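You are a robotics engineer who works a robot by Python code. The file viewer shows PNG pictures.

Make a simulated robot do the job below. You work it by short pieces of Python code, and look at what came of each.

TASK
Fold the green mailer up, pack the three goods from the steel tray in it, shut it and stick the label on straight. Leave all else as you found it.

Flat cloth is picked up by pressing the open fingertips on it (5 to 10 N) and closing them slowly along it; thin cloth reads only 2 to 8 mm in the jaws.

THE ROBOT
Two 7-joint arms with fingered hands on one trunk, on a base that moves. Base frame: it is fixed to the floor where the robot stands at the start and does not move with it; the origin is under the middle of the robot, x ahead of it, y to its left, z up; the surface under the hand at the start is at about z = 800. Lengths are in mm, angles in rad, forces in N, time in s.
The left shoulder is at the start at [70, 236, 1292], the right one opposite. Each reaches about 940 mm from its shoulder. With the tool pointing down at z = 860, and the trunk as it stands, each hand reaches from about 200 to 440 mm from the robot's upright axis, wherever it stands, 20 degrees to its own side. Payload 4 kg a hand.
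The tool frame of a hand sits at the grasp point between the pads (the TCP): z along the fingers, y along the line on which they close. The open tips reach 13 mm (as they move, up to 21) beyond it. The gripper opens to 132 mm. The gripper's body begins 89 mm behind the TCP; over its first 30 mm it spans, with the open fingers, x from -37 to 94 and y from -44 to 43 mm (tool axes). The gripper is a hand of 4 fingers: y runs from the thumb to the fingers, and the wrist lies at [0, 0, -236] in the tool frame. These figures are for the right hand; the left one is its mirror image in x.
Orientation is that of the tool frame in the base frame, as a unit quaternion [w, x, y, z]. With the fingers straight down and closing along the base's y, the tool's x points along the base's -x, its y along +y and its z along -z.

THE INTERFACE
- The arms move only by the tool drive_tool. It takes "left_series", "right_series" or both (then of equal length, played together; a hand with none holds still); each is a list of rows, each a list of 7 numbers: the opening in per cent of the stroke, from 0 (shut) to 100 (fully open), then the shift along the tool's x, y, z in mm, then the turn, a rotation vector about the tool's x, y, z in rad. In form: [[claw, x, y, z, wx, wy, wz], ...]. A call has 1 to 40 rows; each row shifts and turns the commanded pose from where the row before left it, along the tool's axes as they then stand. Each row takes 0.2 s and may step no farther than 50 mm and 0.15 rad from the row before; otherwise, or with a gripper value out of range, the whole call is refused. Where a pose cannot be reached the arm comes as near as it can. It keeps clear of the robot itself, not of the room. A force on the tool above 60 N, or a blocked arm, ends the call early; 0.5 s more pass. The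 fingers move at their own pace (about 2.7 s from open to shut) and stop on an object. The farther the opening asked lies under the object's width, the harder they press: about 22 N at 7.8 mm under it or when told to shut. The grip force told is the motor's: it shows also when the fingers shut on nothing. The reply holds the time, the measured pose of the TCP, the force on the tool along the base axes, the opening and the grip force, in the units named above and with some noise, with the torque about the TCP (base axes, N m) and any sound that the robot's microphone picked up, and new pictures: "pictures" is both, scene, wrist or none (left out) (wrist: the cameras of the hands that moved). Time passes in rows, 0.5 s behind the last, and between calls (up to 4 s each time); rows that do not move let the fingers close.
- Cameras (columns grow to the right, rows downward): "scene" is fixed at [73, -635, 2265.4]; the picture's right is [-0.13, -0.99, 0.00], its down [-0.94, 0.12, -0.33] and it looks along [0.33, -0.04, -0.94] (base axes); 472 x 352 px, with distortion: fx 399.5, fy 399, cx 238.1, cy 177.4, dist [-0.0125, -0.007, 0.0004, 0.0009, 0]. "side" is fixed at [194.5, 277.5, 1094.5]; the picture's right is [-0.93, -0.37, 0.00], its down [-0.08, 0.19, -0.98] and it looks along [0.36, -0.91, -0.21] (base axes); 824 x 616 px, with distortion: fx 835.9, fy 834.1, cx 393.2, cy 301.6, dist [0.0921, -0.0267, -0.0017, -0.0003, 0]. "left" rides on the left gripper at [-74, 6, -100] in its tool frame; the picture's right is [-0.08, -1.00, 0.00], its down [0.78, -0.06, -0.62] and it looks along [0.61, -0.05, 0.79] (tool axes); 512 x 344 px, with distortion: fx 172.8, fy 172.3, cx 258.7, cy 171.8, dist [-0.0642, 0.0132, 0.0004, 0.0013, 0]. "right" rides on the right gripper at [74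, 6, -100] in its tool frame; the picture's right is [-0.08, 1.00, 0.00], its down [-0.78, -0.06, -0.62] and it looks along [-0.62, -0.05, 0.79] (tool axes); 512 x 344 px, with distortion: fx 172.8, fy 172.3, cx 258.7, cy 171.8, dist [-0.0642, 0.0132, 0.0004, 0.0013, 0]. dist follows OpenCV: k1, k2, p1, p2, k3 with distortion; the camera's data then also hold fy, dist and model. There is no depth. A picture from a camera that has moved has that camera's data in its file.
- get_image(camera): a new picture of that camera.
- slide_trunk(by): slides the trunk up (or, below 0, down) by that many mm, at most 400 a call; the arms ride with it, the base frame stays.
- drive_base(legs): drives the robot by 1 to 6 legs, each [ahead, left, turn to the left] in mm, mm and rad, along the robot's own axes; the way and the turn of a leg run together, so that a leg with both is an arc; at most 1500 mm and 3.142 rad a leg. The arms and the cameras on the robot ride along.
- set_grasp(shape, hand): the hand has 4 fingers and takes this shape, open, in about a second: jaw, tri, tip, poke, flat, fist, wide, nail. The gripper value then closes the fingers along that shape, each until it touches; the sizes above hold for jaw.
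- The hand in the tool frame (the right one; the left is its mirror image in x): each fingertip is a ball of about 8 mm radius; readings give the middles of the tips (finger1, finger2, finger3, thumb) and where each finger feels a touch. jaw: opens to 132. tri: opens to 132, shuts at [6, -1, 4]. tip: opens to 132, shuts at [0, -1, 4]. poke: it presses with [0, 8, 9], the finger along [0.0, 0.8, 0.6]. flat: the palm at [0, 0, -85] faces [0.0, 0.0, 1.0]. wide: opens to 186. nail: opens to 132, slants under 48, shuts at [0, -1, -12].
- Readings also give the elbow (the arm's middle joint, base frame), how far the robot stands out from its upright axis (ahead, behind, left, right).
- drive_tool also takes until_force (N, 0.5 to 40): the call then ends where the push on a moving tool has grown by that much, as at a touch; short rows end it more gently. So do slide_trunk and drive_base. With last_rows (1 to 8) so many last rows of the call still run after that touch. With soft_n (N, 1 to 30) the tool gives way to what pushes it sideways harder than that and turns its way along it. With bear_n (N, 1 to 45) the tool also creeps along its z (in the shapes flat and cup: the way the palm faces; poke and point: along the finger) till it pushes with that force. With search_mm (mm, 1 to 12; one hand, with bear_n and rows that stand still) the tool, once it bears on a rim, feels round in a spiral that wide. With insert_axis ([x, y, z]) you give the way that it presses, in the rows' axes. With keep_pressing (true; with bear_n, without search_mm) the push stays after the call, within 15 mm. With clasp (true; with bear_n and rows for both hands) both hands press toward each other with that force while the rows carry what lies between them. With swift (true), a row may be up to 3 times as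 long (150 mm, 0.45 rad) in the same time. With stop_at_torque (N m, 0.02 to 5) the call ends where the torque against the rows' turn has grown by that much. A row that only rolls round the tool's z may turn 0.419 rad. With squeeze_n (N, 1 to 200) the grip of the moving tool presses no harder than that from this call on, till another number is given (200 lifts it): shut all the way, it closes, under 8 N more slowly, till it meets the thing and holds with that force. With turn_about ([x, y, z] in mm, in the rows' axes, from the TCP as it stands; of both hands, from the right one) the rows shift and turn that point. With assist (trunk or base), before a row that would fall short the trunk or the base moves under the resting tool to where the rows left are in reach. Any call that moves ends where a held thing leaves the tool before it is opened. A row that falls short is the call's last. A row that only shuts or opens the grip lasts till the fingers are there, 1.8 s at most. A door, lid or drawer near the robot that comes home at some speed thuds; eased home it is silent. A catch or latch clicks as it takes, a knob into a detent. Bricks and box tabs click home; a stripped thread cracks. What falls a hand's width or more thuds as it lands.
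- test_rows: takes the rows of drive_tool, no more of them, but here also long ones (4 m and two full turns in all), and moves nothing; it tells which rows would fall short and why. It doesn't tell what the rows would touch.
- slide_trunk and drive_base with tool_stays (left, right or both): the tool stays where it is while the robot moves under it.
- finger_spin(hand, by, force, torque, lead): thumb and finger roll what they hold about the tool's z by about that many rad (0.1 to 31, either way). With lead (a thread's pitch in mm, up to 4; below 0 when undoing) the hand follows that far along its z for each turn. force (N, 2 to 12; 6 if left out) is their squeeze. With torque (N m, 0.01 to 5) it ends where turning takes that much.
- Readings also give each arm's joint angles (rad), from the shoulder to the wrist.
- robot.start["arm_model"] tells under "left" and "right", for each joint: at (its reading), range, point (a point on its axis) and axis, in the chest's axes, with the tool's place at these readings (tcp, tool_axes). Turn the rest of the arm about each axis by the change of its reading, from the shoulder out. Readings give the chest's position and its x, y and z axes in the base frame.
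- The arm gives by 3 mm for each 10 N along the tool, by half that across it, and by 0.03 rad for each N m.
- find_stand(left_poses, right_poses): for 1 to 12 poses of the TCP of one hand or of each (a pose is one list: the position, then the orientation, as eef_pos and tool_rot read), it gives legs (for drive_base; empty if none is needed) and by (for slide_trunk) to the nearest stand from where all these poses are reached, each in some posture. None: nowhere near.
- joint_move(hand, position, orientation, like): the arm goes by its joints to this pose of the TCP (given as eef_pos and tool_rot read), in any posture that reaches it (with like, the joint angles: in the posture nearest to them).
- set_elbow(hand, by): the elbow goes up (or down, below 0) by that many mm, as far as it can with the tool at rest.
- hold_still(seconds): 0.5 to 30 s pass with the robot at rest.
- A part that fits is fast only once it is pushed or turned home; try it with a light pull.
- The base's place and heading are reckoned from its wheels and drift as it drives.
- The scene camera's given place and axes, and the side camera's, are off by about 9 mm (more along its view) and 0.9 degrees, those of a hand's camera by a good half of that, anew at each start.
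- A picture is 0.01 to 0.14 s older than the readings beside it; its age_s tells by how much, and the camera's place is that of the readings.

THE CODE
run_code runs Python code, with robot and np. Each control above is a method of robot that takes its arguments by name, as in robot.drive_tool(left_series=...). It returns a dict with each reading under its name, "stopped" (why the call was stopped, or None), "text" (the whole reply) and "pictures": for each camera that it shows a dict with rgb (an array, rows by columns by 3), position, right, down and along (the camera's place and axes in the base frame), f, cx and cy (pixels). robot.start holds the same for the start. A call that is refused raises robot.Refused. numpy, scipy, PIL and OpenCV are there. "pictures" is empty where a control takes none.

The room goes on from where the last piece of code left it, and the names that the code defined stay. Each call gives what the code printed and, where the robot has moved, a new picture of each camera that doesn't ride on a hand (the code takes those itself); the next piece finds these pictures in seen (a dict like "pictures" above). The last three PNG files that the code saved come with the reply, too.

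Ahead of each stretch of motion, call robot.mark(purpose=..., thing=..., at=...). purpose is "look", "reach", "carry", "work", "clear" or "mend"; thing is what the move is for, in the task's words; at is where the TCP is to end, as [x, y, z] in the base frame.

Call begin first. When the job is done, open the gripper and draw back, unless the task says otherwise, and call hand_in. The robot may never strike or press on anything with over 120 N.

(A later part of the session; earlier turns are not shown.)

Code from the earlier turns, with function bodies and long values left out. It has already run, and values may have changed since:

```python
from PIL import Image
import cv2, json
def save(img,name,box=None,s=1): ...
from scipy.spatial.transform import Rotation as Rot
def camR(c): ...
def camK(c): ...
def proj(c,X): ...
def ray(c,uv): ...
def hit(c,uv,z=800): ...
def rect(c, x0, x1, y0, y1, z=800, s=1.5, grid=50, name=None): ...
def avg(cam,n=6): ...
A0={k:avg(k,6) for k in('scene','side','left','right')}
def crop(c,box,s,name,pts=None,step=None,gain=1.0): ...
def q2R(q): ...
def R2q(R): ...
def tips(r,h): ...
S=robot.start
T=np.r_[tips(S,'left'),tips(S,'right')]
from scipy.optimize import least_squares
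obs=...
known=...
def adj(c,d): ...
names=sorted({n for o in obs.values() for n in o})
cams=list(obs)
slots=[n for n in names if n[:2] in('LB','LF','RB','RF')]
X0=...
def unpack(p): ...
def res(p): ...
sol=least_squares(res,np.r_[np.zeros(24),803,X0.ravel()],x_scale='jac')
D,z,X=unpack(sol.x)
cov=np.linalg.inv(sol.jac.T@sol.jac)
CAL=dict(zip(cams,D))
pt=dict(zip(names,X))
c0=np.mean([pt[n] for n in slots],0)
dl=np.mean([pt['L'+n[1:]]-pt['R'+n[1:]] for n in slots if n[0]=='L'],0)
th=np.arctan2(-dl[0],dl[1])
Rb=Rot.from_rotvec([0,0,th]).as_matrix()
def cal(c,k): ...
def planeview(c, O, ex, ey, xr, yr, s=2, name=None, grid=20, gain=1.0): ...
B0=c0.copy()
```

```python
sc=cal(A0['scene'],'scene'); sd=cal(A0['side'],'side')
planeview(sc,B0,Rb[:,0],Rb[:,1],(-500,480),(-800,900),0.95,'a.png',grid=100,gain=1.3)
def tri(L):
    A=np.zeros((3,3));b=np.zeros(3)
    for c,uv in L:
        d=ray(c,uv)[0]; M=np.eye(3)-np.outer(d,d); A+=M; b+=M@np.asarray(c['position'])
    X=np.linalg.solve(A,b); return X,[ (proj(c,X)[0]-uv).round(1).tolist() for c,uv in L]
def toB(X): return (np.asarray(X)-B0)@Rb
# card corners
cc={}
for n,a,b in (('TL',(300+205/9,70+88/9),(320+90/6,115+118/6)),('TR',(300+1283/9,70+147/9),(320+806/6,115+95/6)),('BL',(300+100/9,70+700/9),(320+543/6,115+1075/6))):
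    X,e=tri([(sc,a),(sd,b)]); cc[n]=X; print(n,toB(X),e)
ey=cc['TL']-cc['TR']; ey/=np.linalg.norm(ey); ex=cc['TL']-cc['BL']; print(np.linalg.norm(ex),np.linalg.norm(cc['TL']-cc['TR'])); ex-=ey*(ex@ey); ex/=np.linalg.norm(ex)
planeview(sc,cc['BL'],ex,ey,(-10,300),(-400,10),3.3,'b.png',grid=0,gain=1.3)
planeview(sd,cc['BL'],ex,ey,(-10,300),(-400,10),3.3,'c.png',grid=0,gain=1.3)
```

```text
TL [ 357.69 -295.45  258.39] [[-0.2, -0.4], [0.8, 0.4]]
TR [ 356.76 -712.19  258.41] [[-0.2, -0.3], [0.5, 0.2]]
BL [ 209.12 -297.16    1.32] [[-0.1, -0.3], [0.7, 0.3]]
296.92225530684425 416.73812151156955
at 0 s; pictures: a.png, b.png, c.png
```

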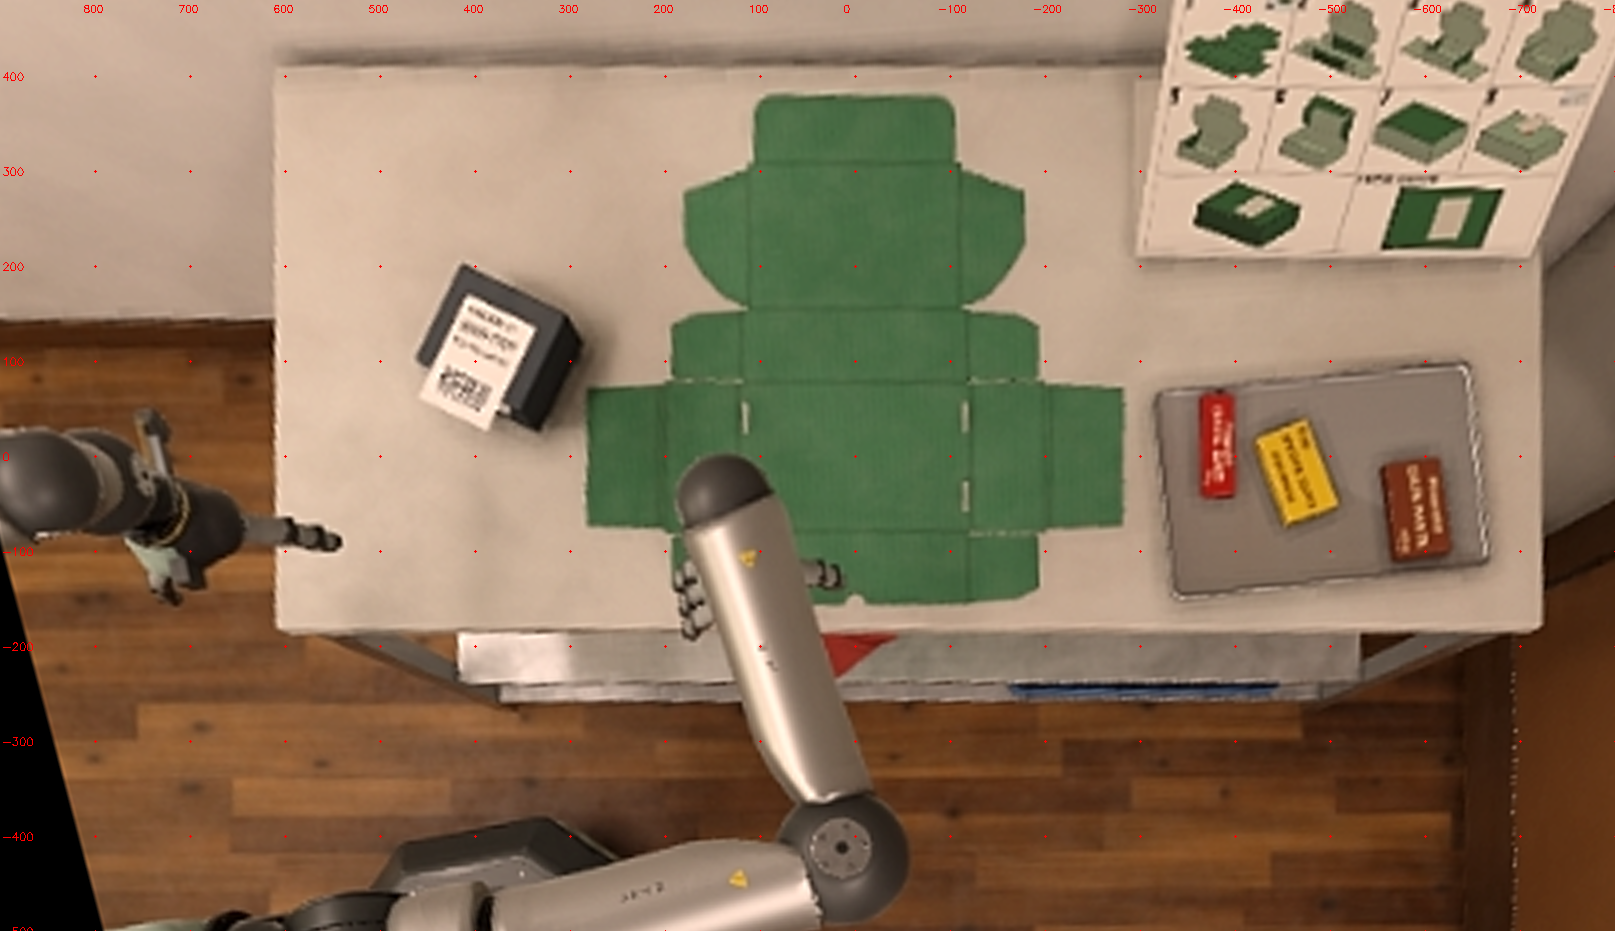

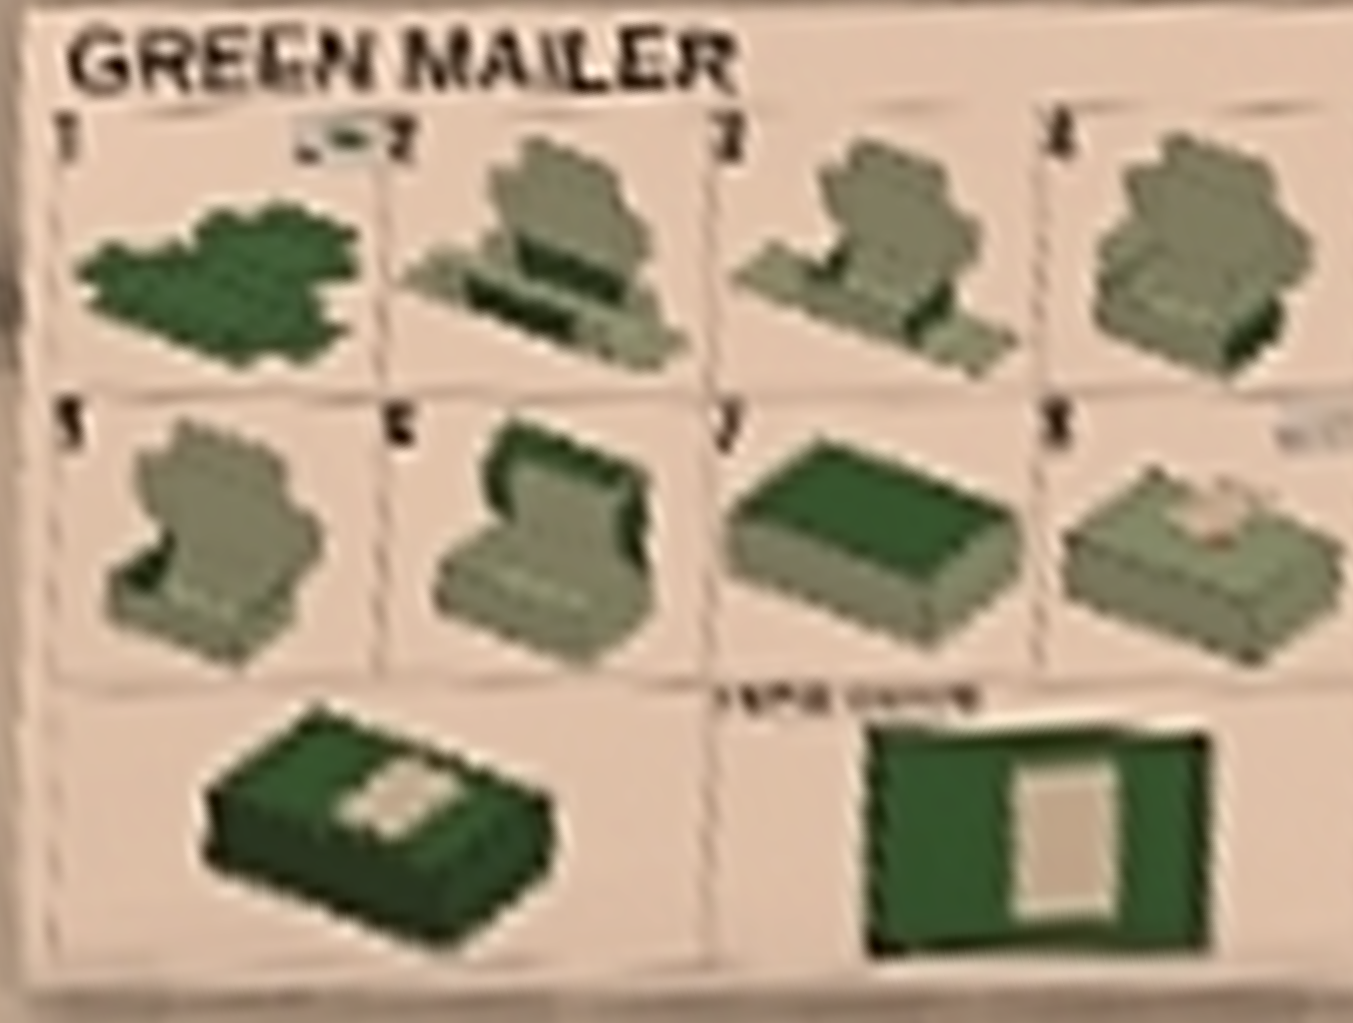

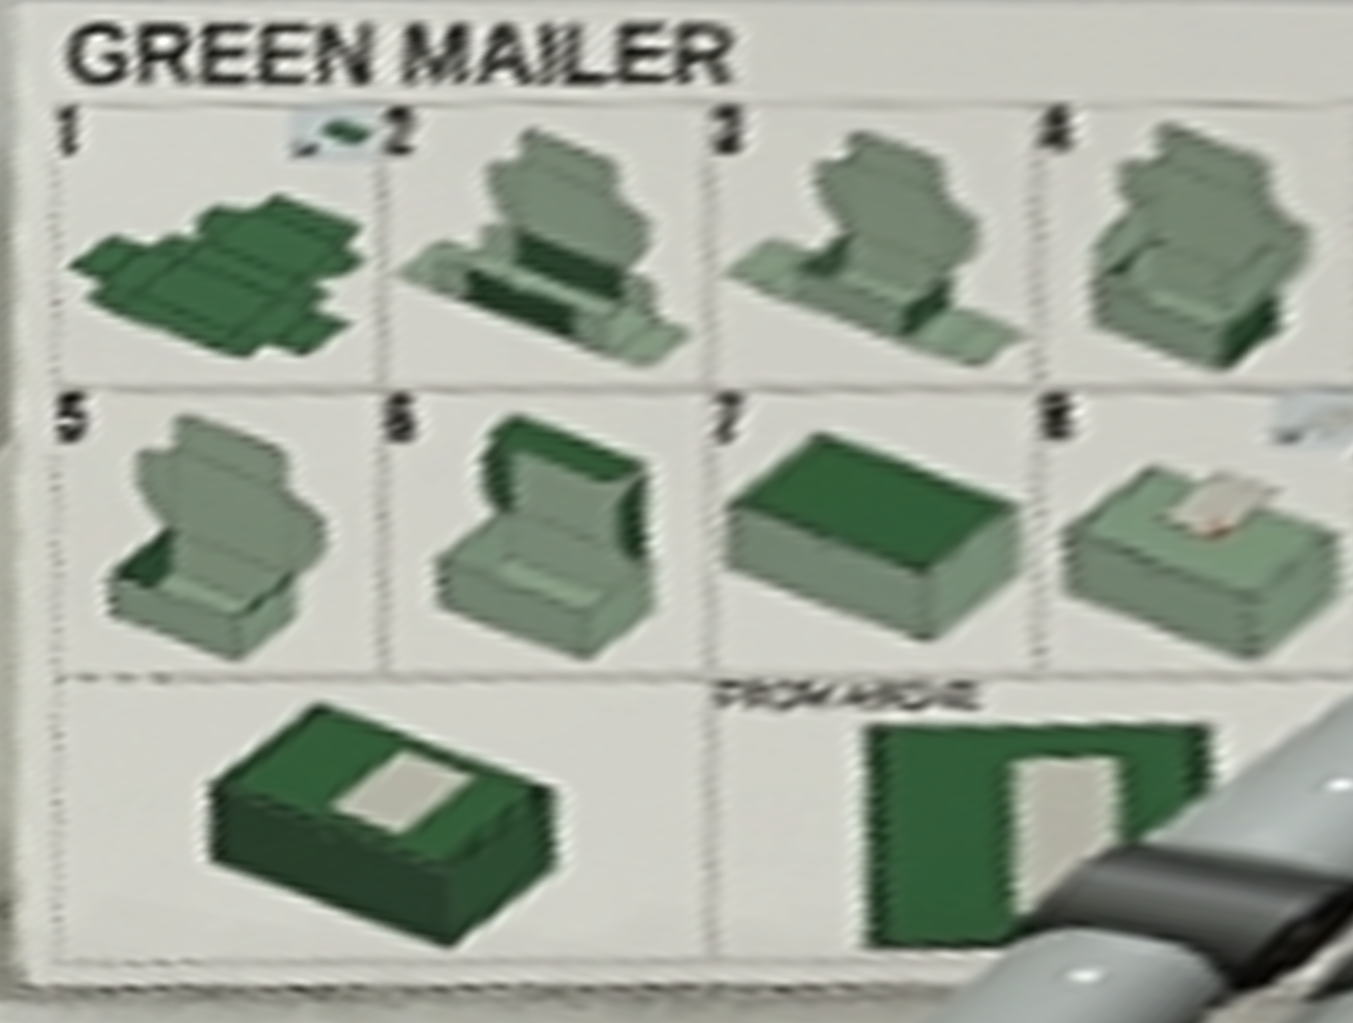

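```python
crop(A0['scene'],(50,270,190,352),9,'a.png',gain=2.2)
crop(A0['left'],(180,90,300,200),9,'b.png',gain=1.5)
crop(A0['right'],(320,0,470,60),9,'c.png',gain=2)
AM=robot.start['arm_model']
ARM={h:{k:np.array(AM[h][k],float) for k in('at','range','point','axis','tcp','tool_axes')} for h in('left','right')}
for h in ARM: ARM[h]['axis']/=np.linalg.norm(ARM[h]['axis'],axis=1)[:,None]
def rodr(a,t):
    K=np.array([[0,-a[2],a[1]],[a[2],0,-a[0]],[-a[1],a[0],0]]); return np.eye(3)+np.sin(t)*K+(1-np.cos(t))*K@K
def fk(h,q,full=False):
    A=ARM[h]; R=np.eye(3); t=np.zeros(3); pts=[];axs=[]
    for i in range(7):
        p=R@A['point'][i]+t; a=R@A['axis'][i]; pts.append(p); axs.append(a)
        Ri=rodr(a,q[i]-A['at'][i]); R=Ri@R; t=Ri@(t-p)+p
    P_=R@A['tcp']+t; Rt=R@A['tool_axes'].T
    return (P_,Rt,np.array(pts),np.array(axs)) if full else (P_,Rt)
for h in ARM:
    p,R,pts,axs=fk(h,np.zeros(7),True); print(h,p,'\n',R,'\n',np.c_[pts,axs])
# finger joints of left hand
Rl=q2R(S['left_tool_rot']); pl=np.array(S['left_eef_pos'])
for n,uv,xt in (('PIP',(148,221),33),('DIP',(134.7,293.5),32),('tip',(118.5,339),23),('tPIP',(243.5,201),10),('tDIP',(255,248),9),('ttip',(246,278),0)):
    d=Rl.T@ray(sd,uv)[0]; o=Rl.T@(sd['position']-pl); print(n,o+d*(xt-o[0])/d[0])
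```

```text
left [  69.09  236.28 -942.47] 
 [[ 0.  1.  0.]
 [ 1. -0. -0.]
 [-0.  0. -1.]] 
 [[  66.2   165.4     0.1     0.     -1.      0.  ]
 [  66.18  238.6    -0.07    1.      0.      0.  ]
 [  66.5   238.37 -104.28   -0.      0.      1.  ]
 [  98.61  237.82 -347.31   -0.     -1.      0.  ]
 [  68.11  237.12 -627.58    1.     -0.      0.  ]
 [  68.3   236.89 -706.06    0.     -1.      0.  ]
 [  68.5   236.74 -761.06   -0.      0.      1.  ]]
right [  69.04 -234.73 -941.28] 
 [[ 0.  1.  0.]
 [ 1. -0. -0.]
 [-0.  0. -1.]] 
 [[  66.2  -159.1     0.9     0.     -1.      0.  ]
 [  66.23 -232.4     1.01   -1.      0.     -0.  ]
 [  66.49 -232.64 -103.2     0.     -0.     -1.  ]
 [  98.65 -233.3  -346.26   -0.     -1.      0.  ]
 [  68.09 -233.93 -626.48   -1.      0.     -0.  ]
 [  68.35 -234.13 -704.97    0.     -1.      0.  ]
 [  68.54 -234.29 -759.97    0.     -0.     -1.  ]]
PIP [ 33.    60.49 -48.6 ]
DIP [ 32.    72.05 -16.77]
tip [23.   74.31  4.98]
tPIP [ 10.   -58.88 -46.05]
tDIP [  9.   -71.43 -15.7 ]
ttip [  0.   -74.06   4.45]
at 0 s; pictures: a.png, b.png, c.png
```

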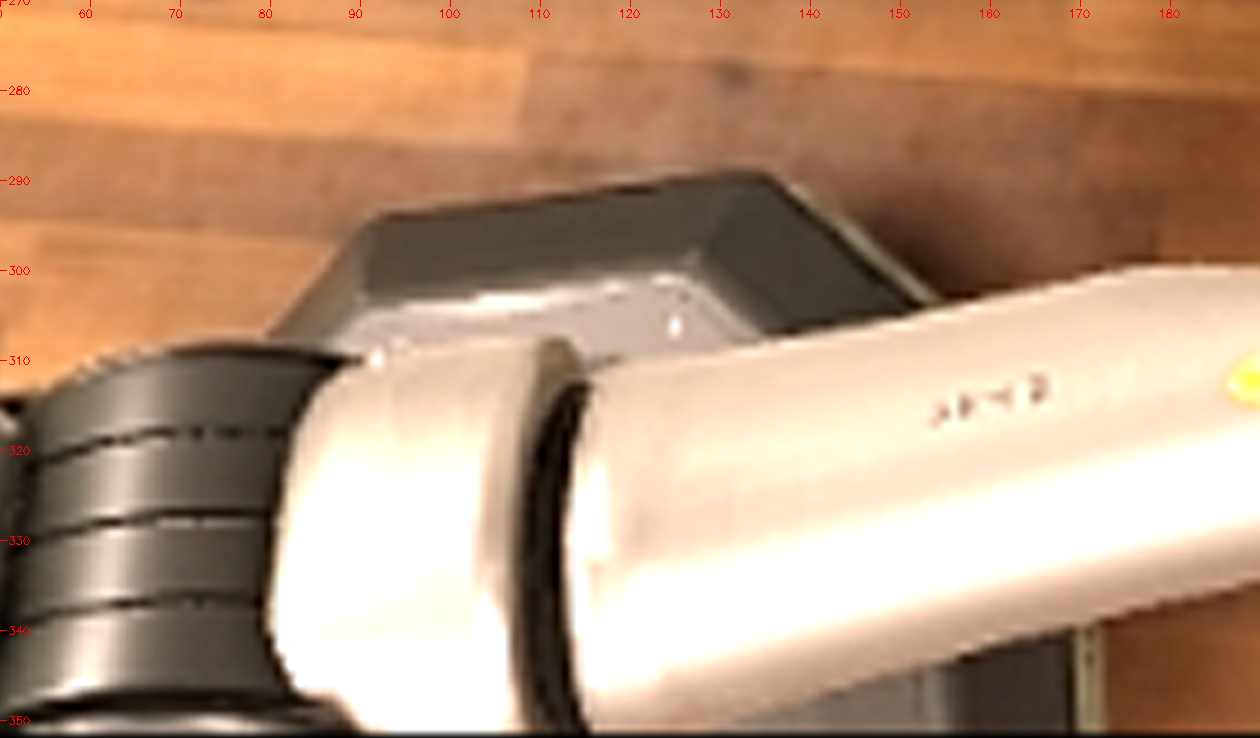

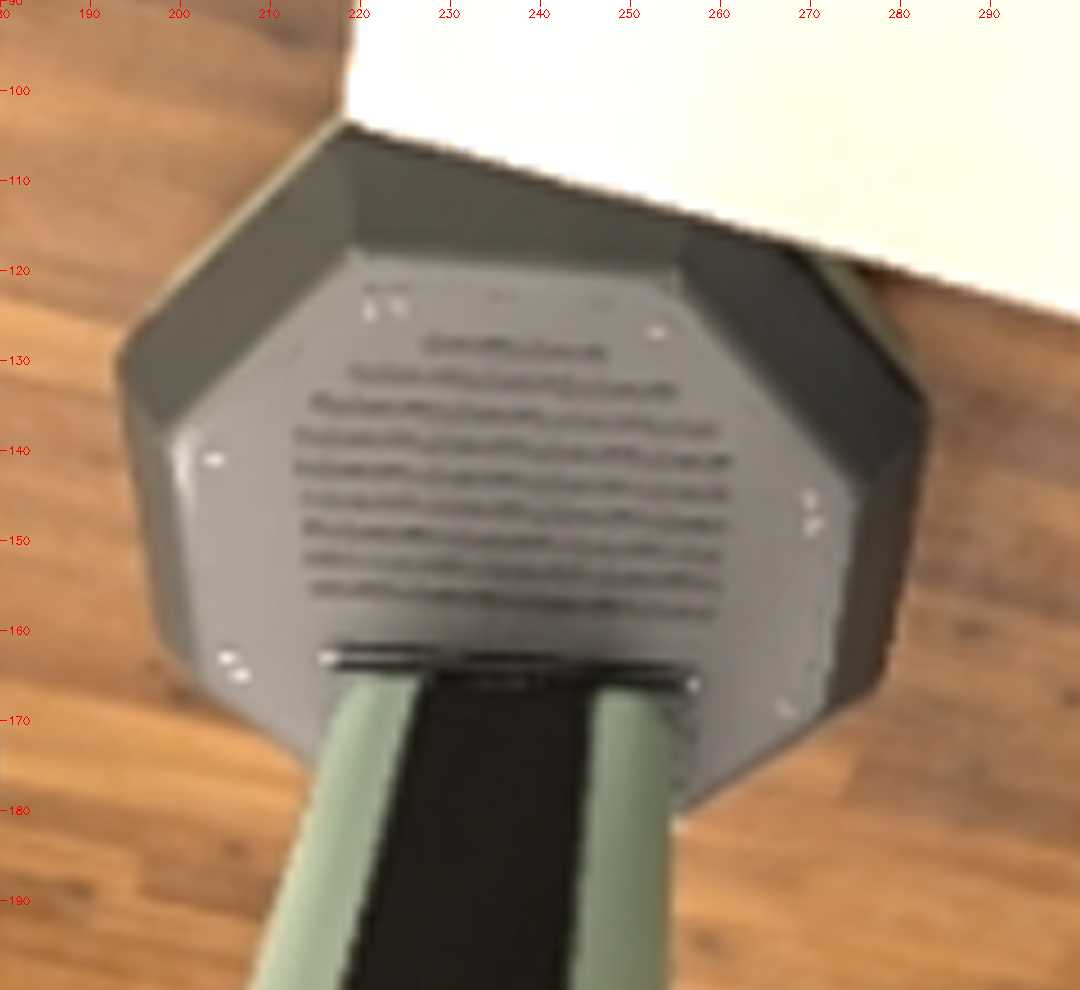

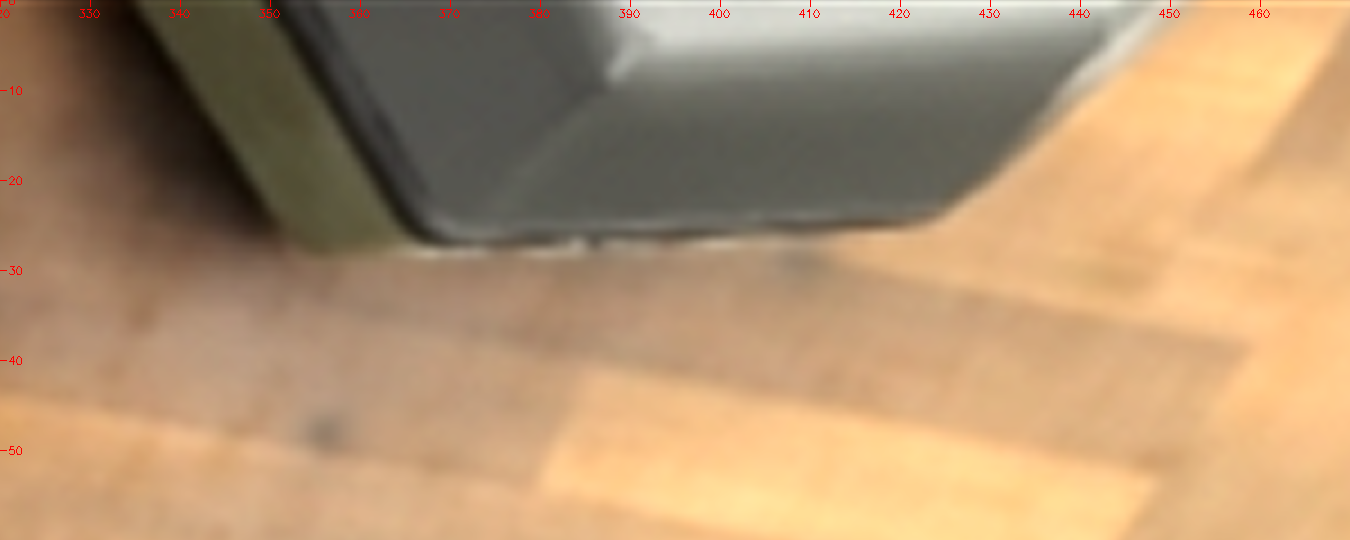

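```python
lc=cal(A0['left'],'left'); rc=cal(A0['right'],'right')
print(tri([(sc,(135,289)),(rc,(368,27))]), tri([(sc,(92,294)),(rc,(424,24.5)),(lc,(218,103.5))]))
robot.mark(purpose='reach',thing='green mailer',at=S['left_eef_pos'])
r=robot.set_grasp(shape='nail',hand='left'); print(r['text'])
N0={k:avg(k,3) for k in('side','left')}
r=robot.drive_tool(left_series=[[22,0,0,0,0,0,0]]); print(r['text'])
N1={k:avg(k,4) for k in('side','left')}; rN=r
crop(N0['side'],(0,90,300,380),4,'a.png',gain=2)
crop(N1['side'],(0,90,300,380),4,'b.png',gain=2,pts=proj(sd,tips(r,'left')))
crop(N1['left'],(90,80,420,300),4.5,'c.png',gain=1.8)
```

```text
(array([ 268.59, -108.13,  180.18]), [[0.1, 0.1], [0.1, 0.1]]) (array([271.05, 107.21, 181.83]), [[0.6, -0.1], [-0.4, 0.7], [-0.6, 0.5]])
time_s: 0.9
left_eef_pos: [476.8, -89.9, 1000.7]
left_tool_rot: [-0.002, 0.0, 1.0, 0.001]
left_wrist_force: [-0.4, -0.9, -0.1]
left_ft_torque: [0.01, -0.02, -0.01]
left_opening: 131.7
left_grip_force: 0.1
left_shape: nail
left_fingertips: [[-23.0, 100.3, -9.8], [-0.1, 74.2, 5.0], [22.9, 100.6, -9.7], [0.1, -75.6, 2.8]]
left_joint angles: [1.85, -0.061, -1.847, 1.524, -1.29, 0.291, -1.553]
left_elbow: [404.4, 185.0, 1378.4]
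right_eef_pos: [372.1, -540.8, 919.7]
right_tool_rot: [-0.002, 0.0, 1.0, 0.001]
right_wrist_force: [0.6, 0.3, -0.3]
right_ft_torque: [0.03, -0.02, 0.01]
right_opening: 131.9
right_grip_force: 0.1
right_shape: jaw
right_fingertips: [[23.2, 74.2, 4.7], [-0.3, 73.6, 4.9], [-22.4, 74.5, 5.4], [0.0, -75.3, 4.5]]
right_joint angles: [-0.37, 1.513, 0.244, 1.831, -1.463, -0.086, 0.239]
right_elbow: [94.6, -581.1, 1269.9]
trunk travel left (down, up): [-771.0, 169.0]
robot x, y, heading: [2.2, -0.6, 0.003]
stands out: [578.0, 288.0, 294.0, 649.0]
chest position: [3.4, -1.4, 1290.5]
chest axes: [[1.0, 0.0, -0.003], [0.0, 1.0, 0.0024], [0.003, -0.0024, 1.0]]
time_s: 4.2
left_eef_pos: [475.7, -86.7, 1000.1]
left_tool_rot: [-0.001, 0.0, 1.0, 0.001]
left_wrist_force: [-0.3, 0.1, 0.1]
left_mean force: [-0.09, -0.01, 0.09]
left_ft_torque: [-0.01, -0.01, -0.02]
left_opening: 30.4
left_grip_force: 0.1
left_shape: nail
left_fingertips: [[-23.0, 101.1, -10.7], [0.1, 23.0, -10.0], [23.2, 101.8, -11.1], [-0.6, -23.4, -11.8]]
left_joint angles: [1.85, -0.058, -1.845, 1.534, -1.29, 0.29, -1.548]
left_elbow: [406.9, 186.6, 1380.4]
right_eef_pos: [372.1, -540.7, 919.7]
right_tool_rot: [-0.002, 0.0, 1.0, 0.001]
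right_wrist_force: [0.1, 1.3, 0.2]
right_mean force: [-0.13, 0.03, -0.03]
right_ft_torque: [0.01, -0.03, 0.0]
right_opening: 131.9
right_grip_force: 0.2
right_shape: jaw
right_fingertips: [[23.2, 74.2, 4.7], [-0.3, 73.6, 4.9], [-22.4, 74.5, 5.4], [0.0, -75.3, 4.5]]
right_joint angles: [-0.37, 1.513, 0.244, 1.831, -1.463, -0.086, 0.239]
right_elbow: [94.6, -581.1, 1269.9]
left joints allow a turn about the tool's z of: [1.745, -4.538]
trunk travel left (down, up): [-771.0, 169.0]
robot x, y, heading: [2.2, -0.6, 0.003]
stands out: [576.0, 288.0, 293.0, 649.0]
chest position: [3.4, -1.3, 1290.5]
chest axes: [[1.0, 0.0, -0.003], [0.0, 1.0, 0.0024], [0.003, -0.0024, 1.0]]
at 4 s; pictures: scene, side, a.png, b.png, c.png
```

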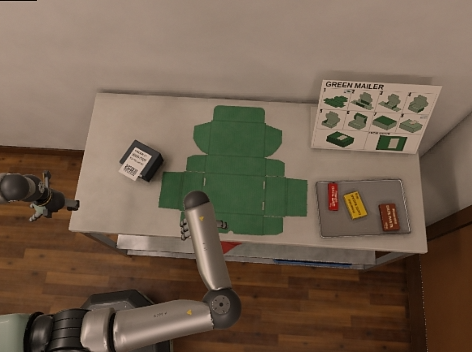

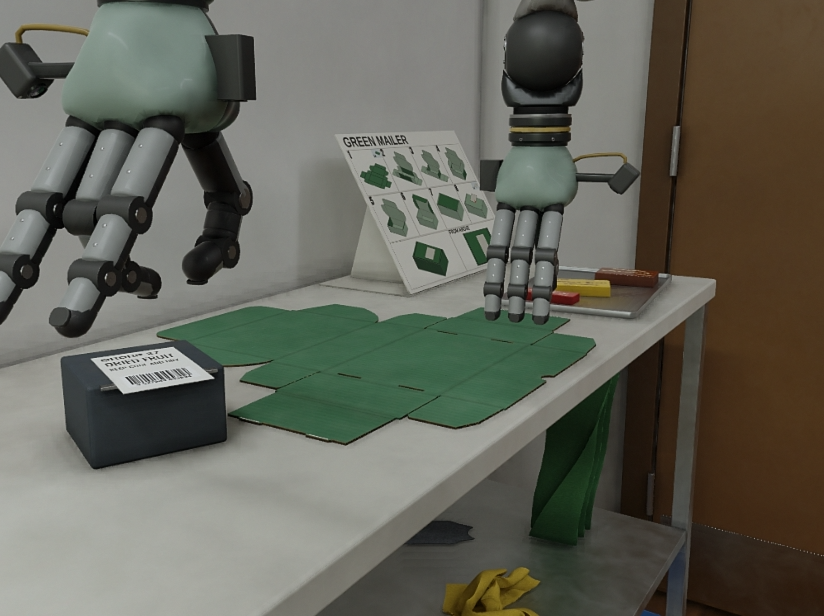

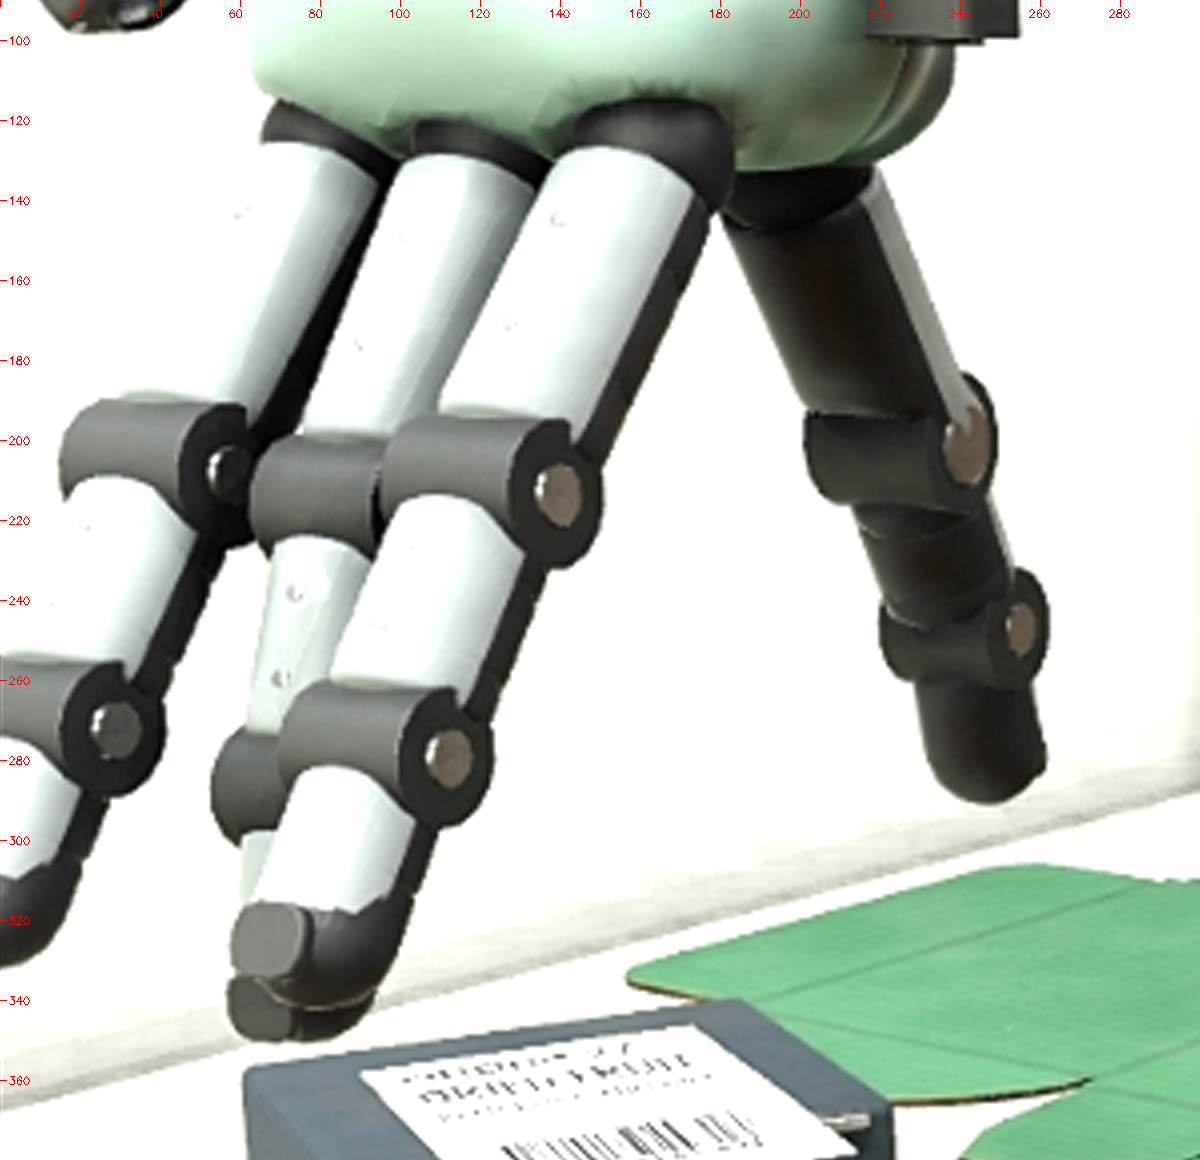

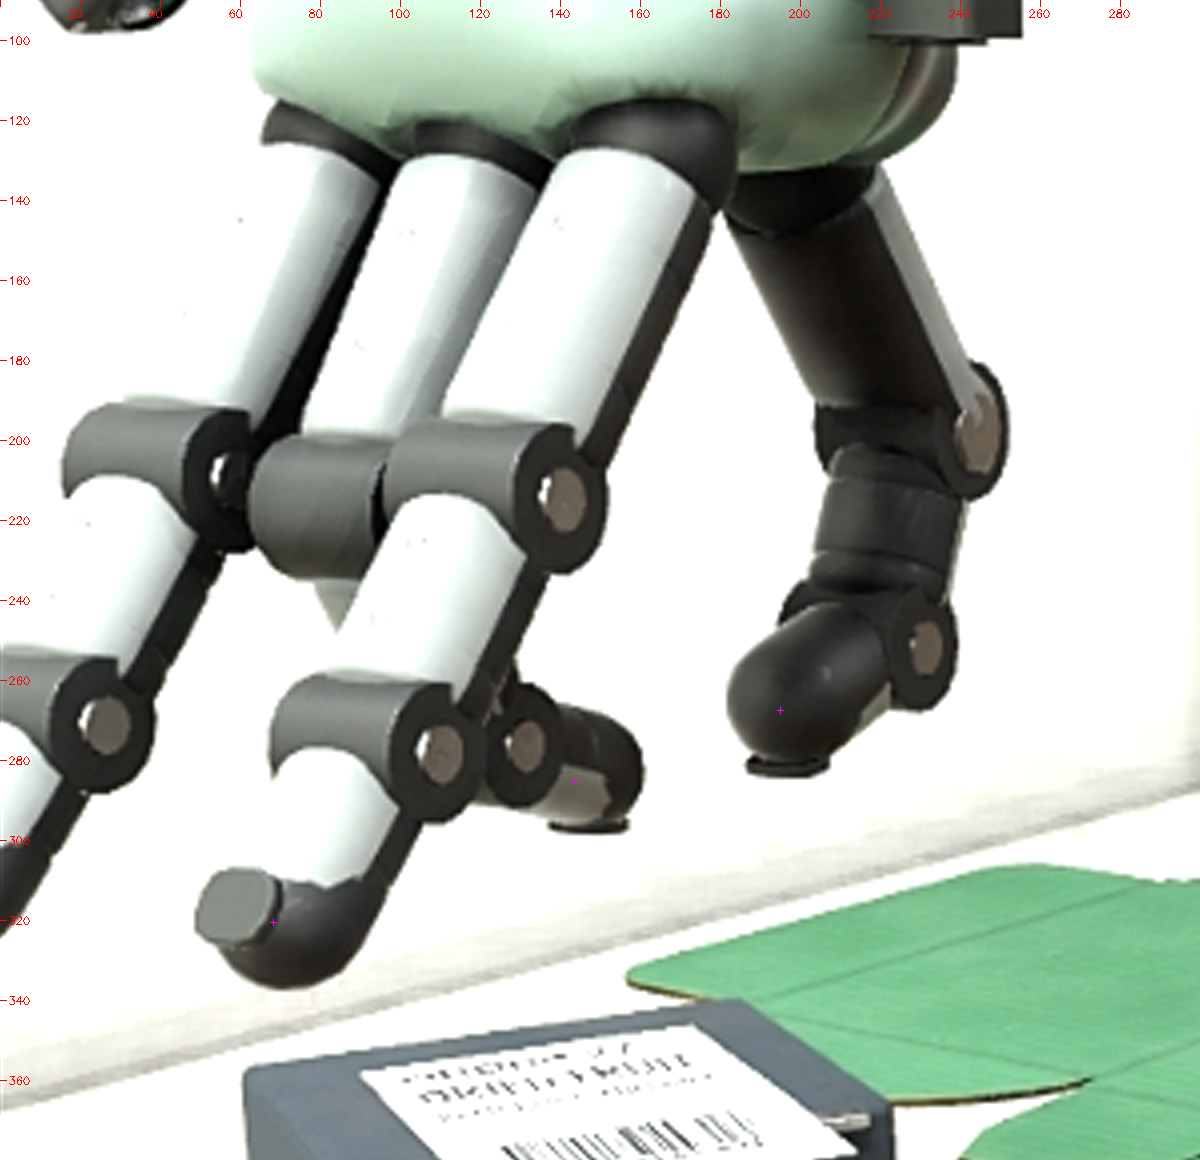

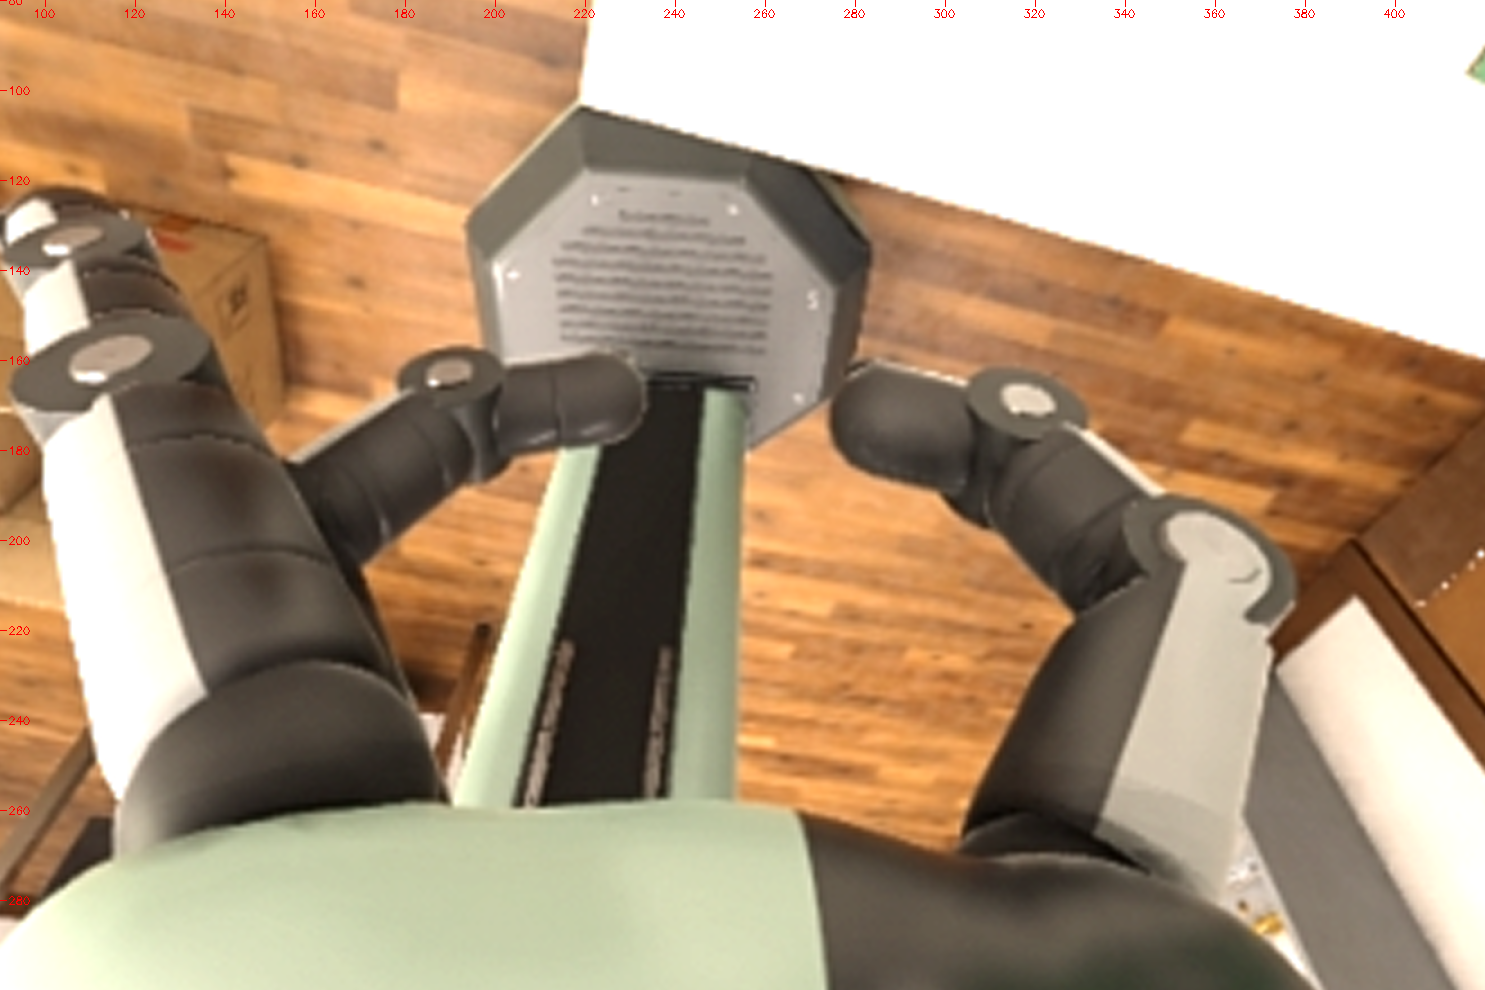

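```python
from scipy.spatial.transform import Slerp
LAST=rN
def chest(r=None):
    r=r or LAST; return np.array(r['chest position'],float),np.array(r['chest axes'],float).T
def ik(h,p,R,q0,ch,it=60,wq=0.0):
    cp,cR=ch; p=cR.T@(np.asarray(p)-cp); R=cR.T@R; q=np.array(q0,float); lo,hi=ARM[h]['range'].T
    for i in range(it):
        P_,Rt,pts,axs=fk(h,q,True)
        e=np.r_[(p-P_)/300,Rot.from_matrix(R@Rt.T).as_rotvec()]
        if np.linalg.norm(e)<3e-4: break
        J=np.r_[np.cross(axs,P_-pts).T/300,axs.T]
        free=np.ones(7,bool)
        for k in range(3):
            Jf=J*free; dq=Jf.T@np.linalg.solve(Jf@Jf.T+1e-3*np.eye(6),e)
            bad=((q<=lo+0.021)&(dq<0))|((q>=hi-0.021)&(dq>0))
            if not (bad&free).any(): break
            free&=~bad
        n=np.abs(dq).max(); 
        if n>0.35: dq*=0.35/n
        q=np.clip(q+dq,lo+0.02,hi-0.02)
    return q,np.linalg.norm(e[:3])*300,np.linalg.norm(e[3:])
for h in('left','right'):
    cp,cR=chest(); p,R=fk(h,LAST[h+'_joint angles']); print(h,cp+cR@p,LAST[h+'_eef_pos'])
# right hand: tool x = -X.  test straight moves
for rows in ([[100,-100,0,0,0,0,0]],[[100,-200,200,100,0,0,0]],[[100,-300,300,100,0,0,0]],[[100,-370,360,110,0,0,0]],[[100,-100,500,110,0,0,0]]):
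    print(rows,robot.test_rows(right_series=rows)['text'][:700])
```

```text
left [ 471.51  -83.89 1000.64] [475.7, -86.7, 1000.1]
right [ 369.15 -537.09  920.69] [372.1, -540.7, 919.7]
[[100, -100, 0, 0, 0, 0, 0]] every row is in reach
right fingertips at the last pose, as now bent (base frame): [[447.0, -466.0, 916.0], [470.0, -466.0, 916.0], [493.0, -466.0, 916.0], [470.0, -615.0, 917.0]]
[[100, -200, 200, 100, 0, 0, 0]] right hand would fall short: row 1 (row 1: joint 1, 2 at its end (1 is at the shoulder); short by 61.0 mm and 0.0 rad; another posture of the arm reaches the last pose; with assist the robot looks for a place from which the rows are in reach)
right fingertips at the last pose, as now bent (base frame): [[547.0, -266.0, 816.0], [570.0, -266.0, 816.0], [593.0, -266.0, 816.0], [570.0, -415.0, 817.0]]
[[100, -300, 300, 100, 0, 0, 0]] right hand would fall short: row 1 (row 1: joint 1, 2 at its end (1 is at the shoulder); short by 175.0 mm and 0.0 rad; another posture of the arm reaches the last pose; with assist the robot looks for a place from which the rows are in reach)
right fingertips at the last pose, as now bent (base frame): [[647.0, -166.0, 816.0], [670.0, -166.0, 816.0], [693.0, -166.0, 816.0], [670.0, -315.0, 817.0]]
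[[100, -370, 360, 110, 0, 0, 0]] right hand would fall short: row 1 (row 1: joint 1, 2 at its end (1 is at the shoulder); short by 264.0 mm and 0.0 rad; the last pose is in reach with the trunk moved by -50.0 mm; with assist the robot looks for a place from which the rows are in reach)
right fingertips at the last pose, as now bent (base frame): [[717.0, -106.0, 806.0], [740.0, -106.0, 806.0], [763.0, -106.0, 806.0], [740.0, -255.0, 807.0]]
[[100, -100, 500, 110, 0, 0, 0]] right hand would fall short: row 1 (row 1: joint 1, 2 at its end (1 is at the shoulder); short by 216.0 mm and 0.0 rad; the last pose is in reach with the trunk moved by 100.0 mm; with assist the robot looks for a place from which the rows are in reach)
right fingertips at the last pose, as now bent (base frame): [[447.0, 34.0, 806.0], [470.0, 34.0, 806.0], [493.0, 34.0, 806.0], [470.0, -115.0, 807.0]]
at 4 s; pictures: scene, side
```

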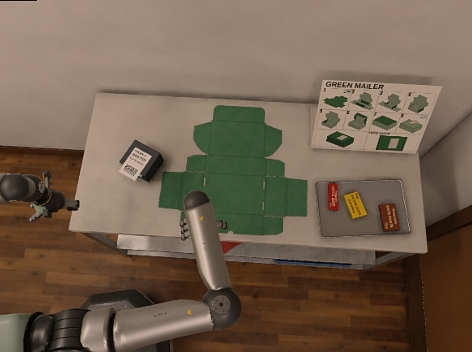

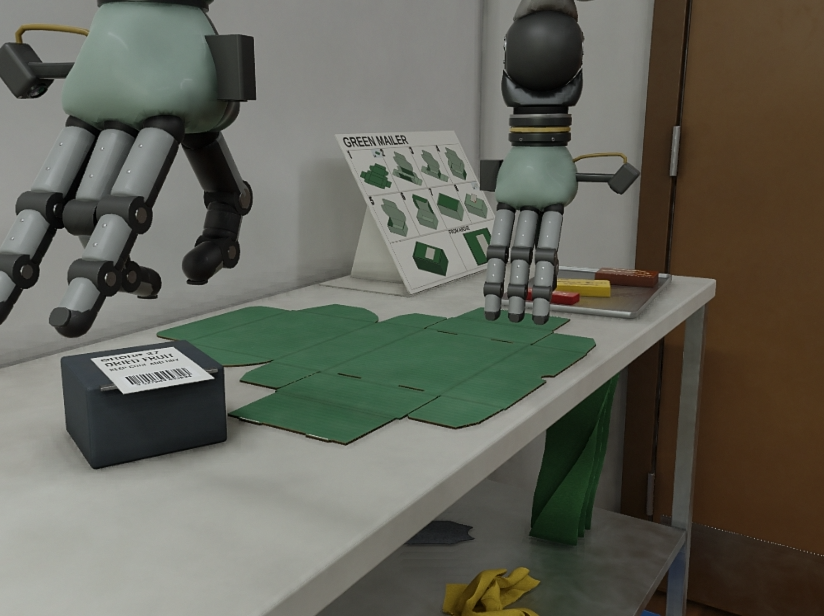

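```python
N2={k:avg(k,8) for k in('side','left')}
crop(N2['side'],(110,235,245,305),11,'a.png',gain=2.5)
Rl=q2R(rN['left_tool_rot']); pl=np.array(rN['left_eef_pos'])
planeview(sd|{'rgb':N2['side']['rgb']},pl,-Rl[:,2],Rl[:,1],(-12,110),(-85,115),7,'b.png',grid=10,gain=2)
planeview(cal(N2['left'],'left'),pl,-Rl[:,2],Rl[:,1],(-12,110),(-85,115),7,'c.png',grid=10,gain=1.6)
```

```text
at 4 s; pictures: a.png, b.png, c.png
```

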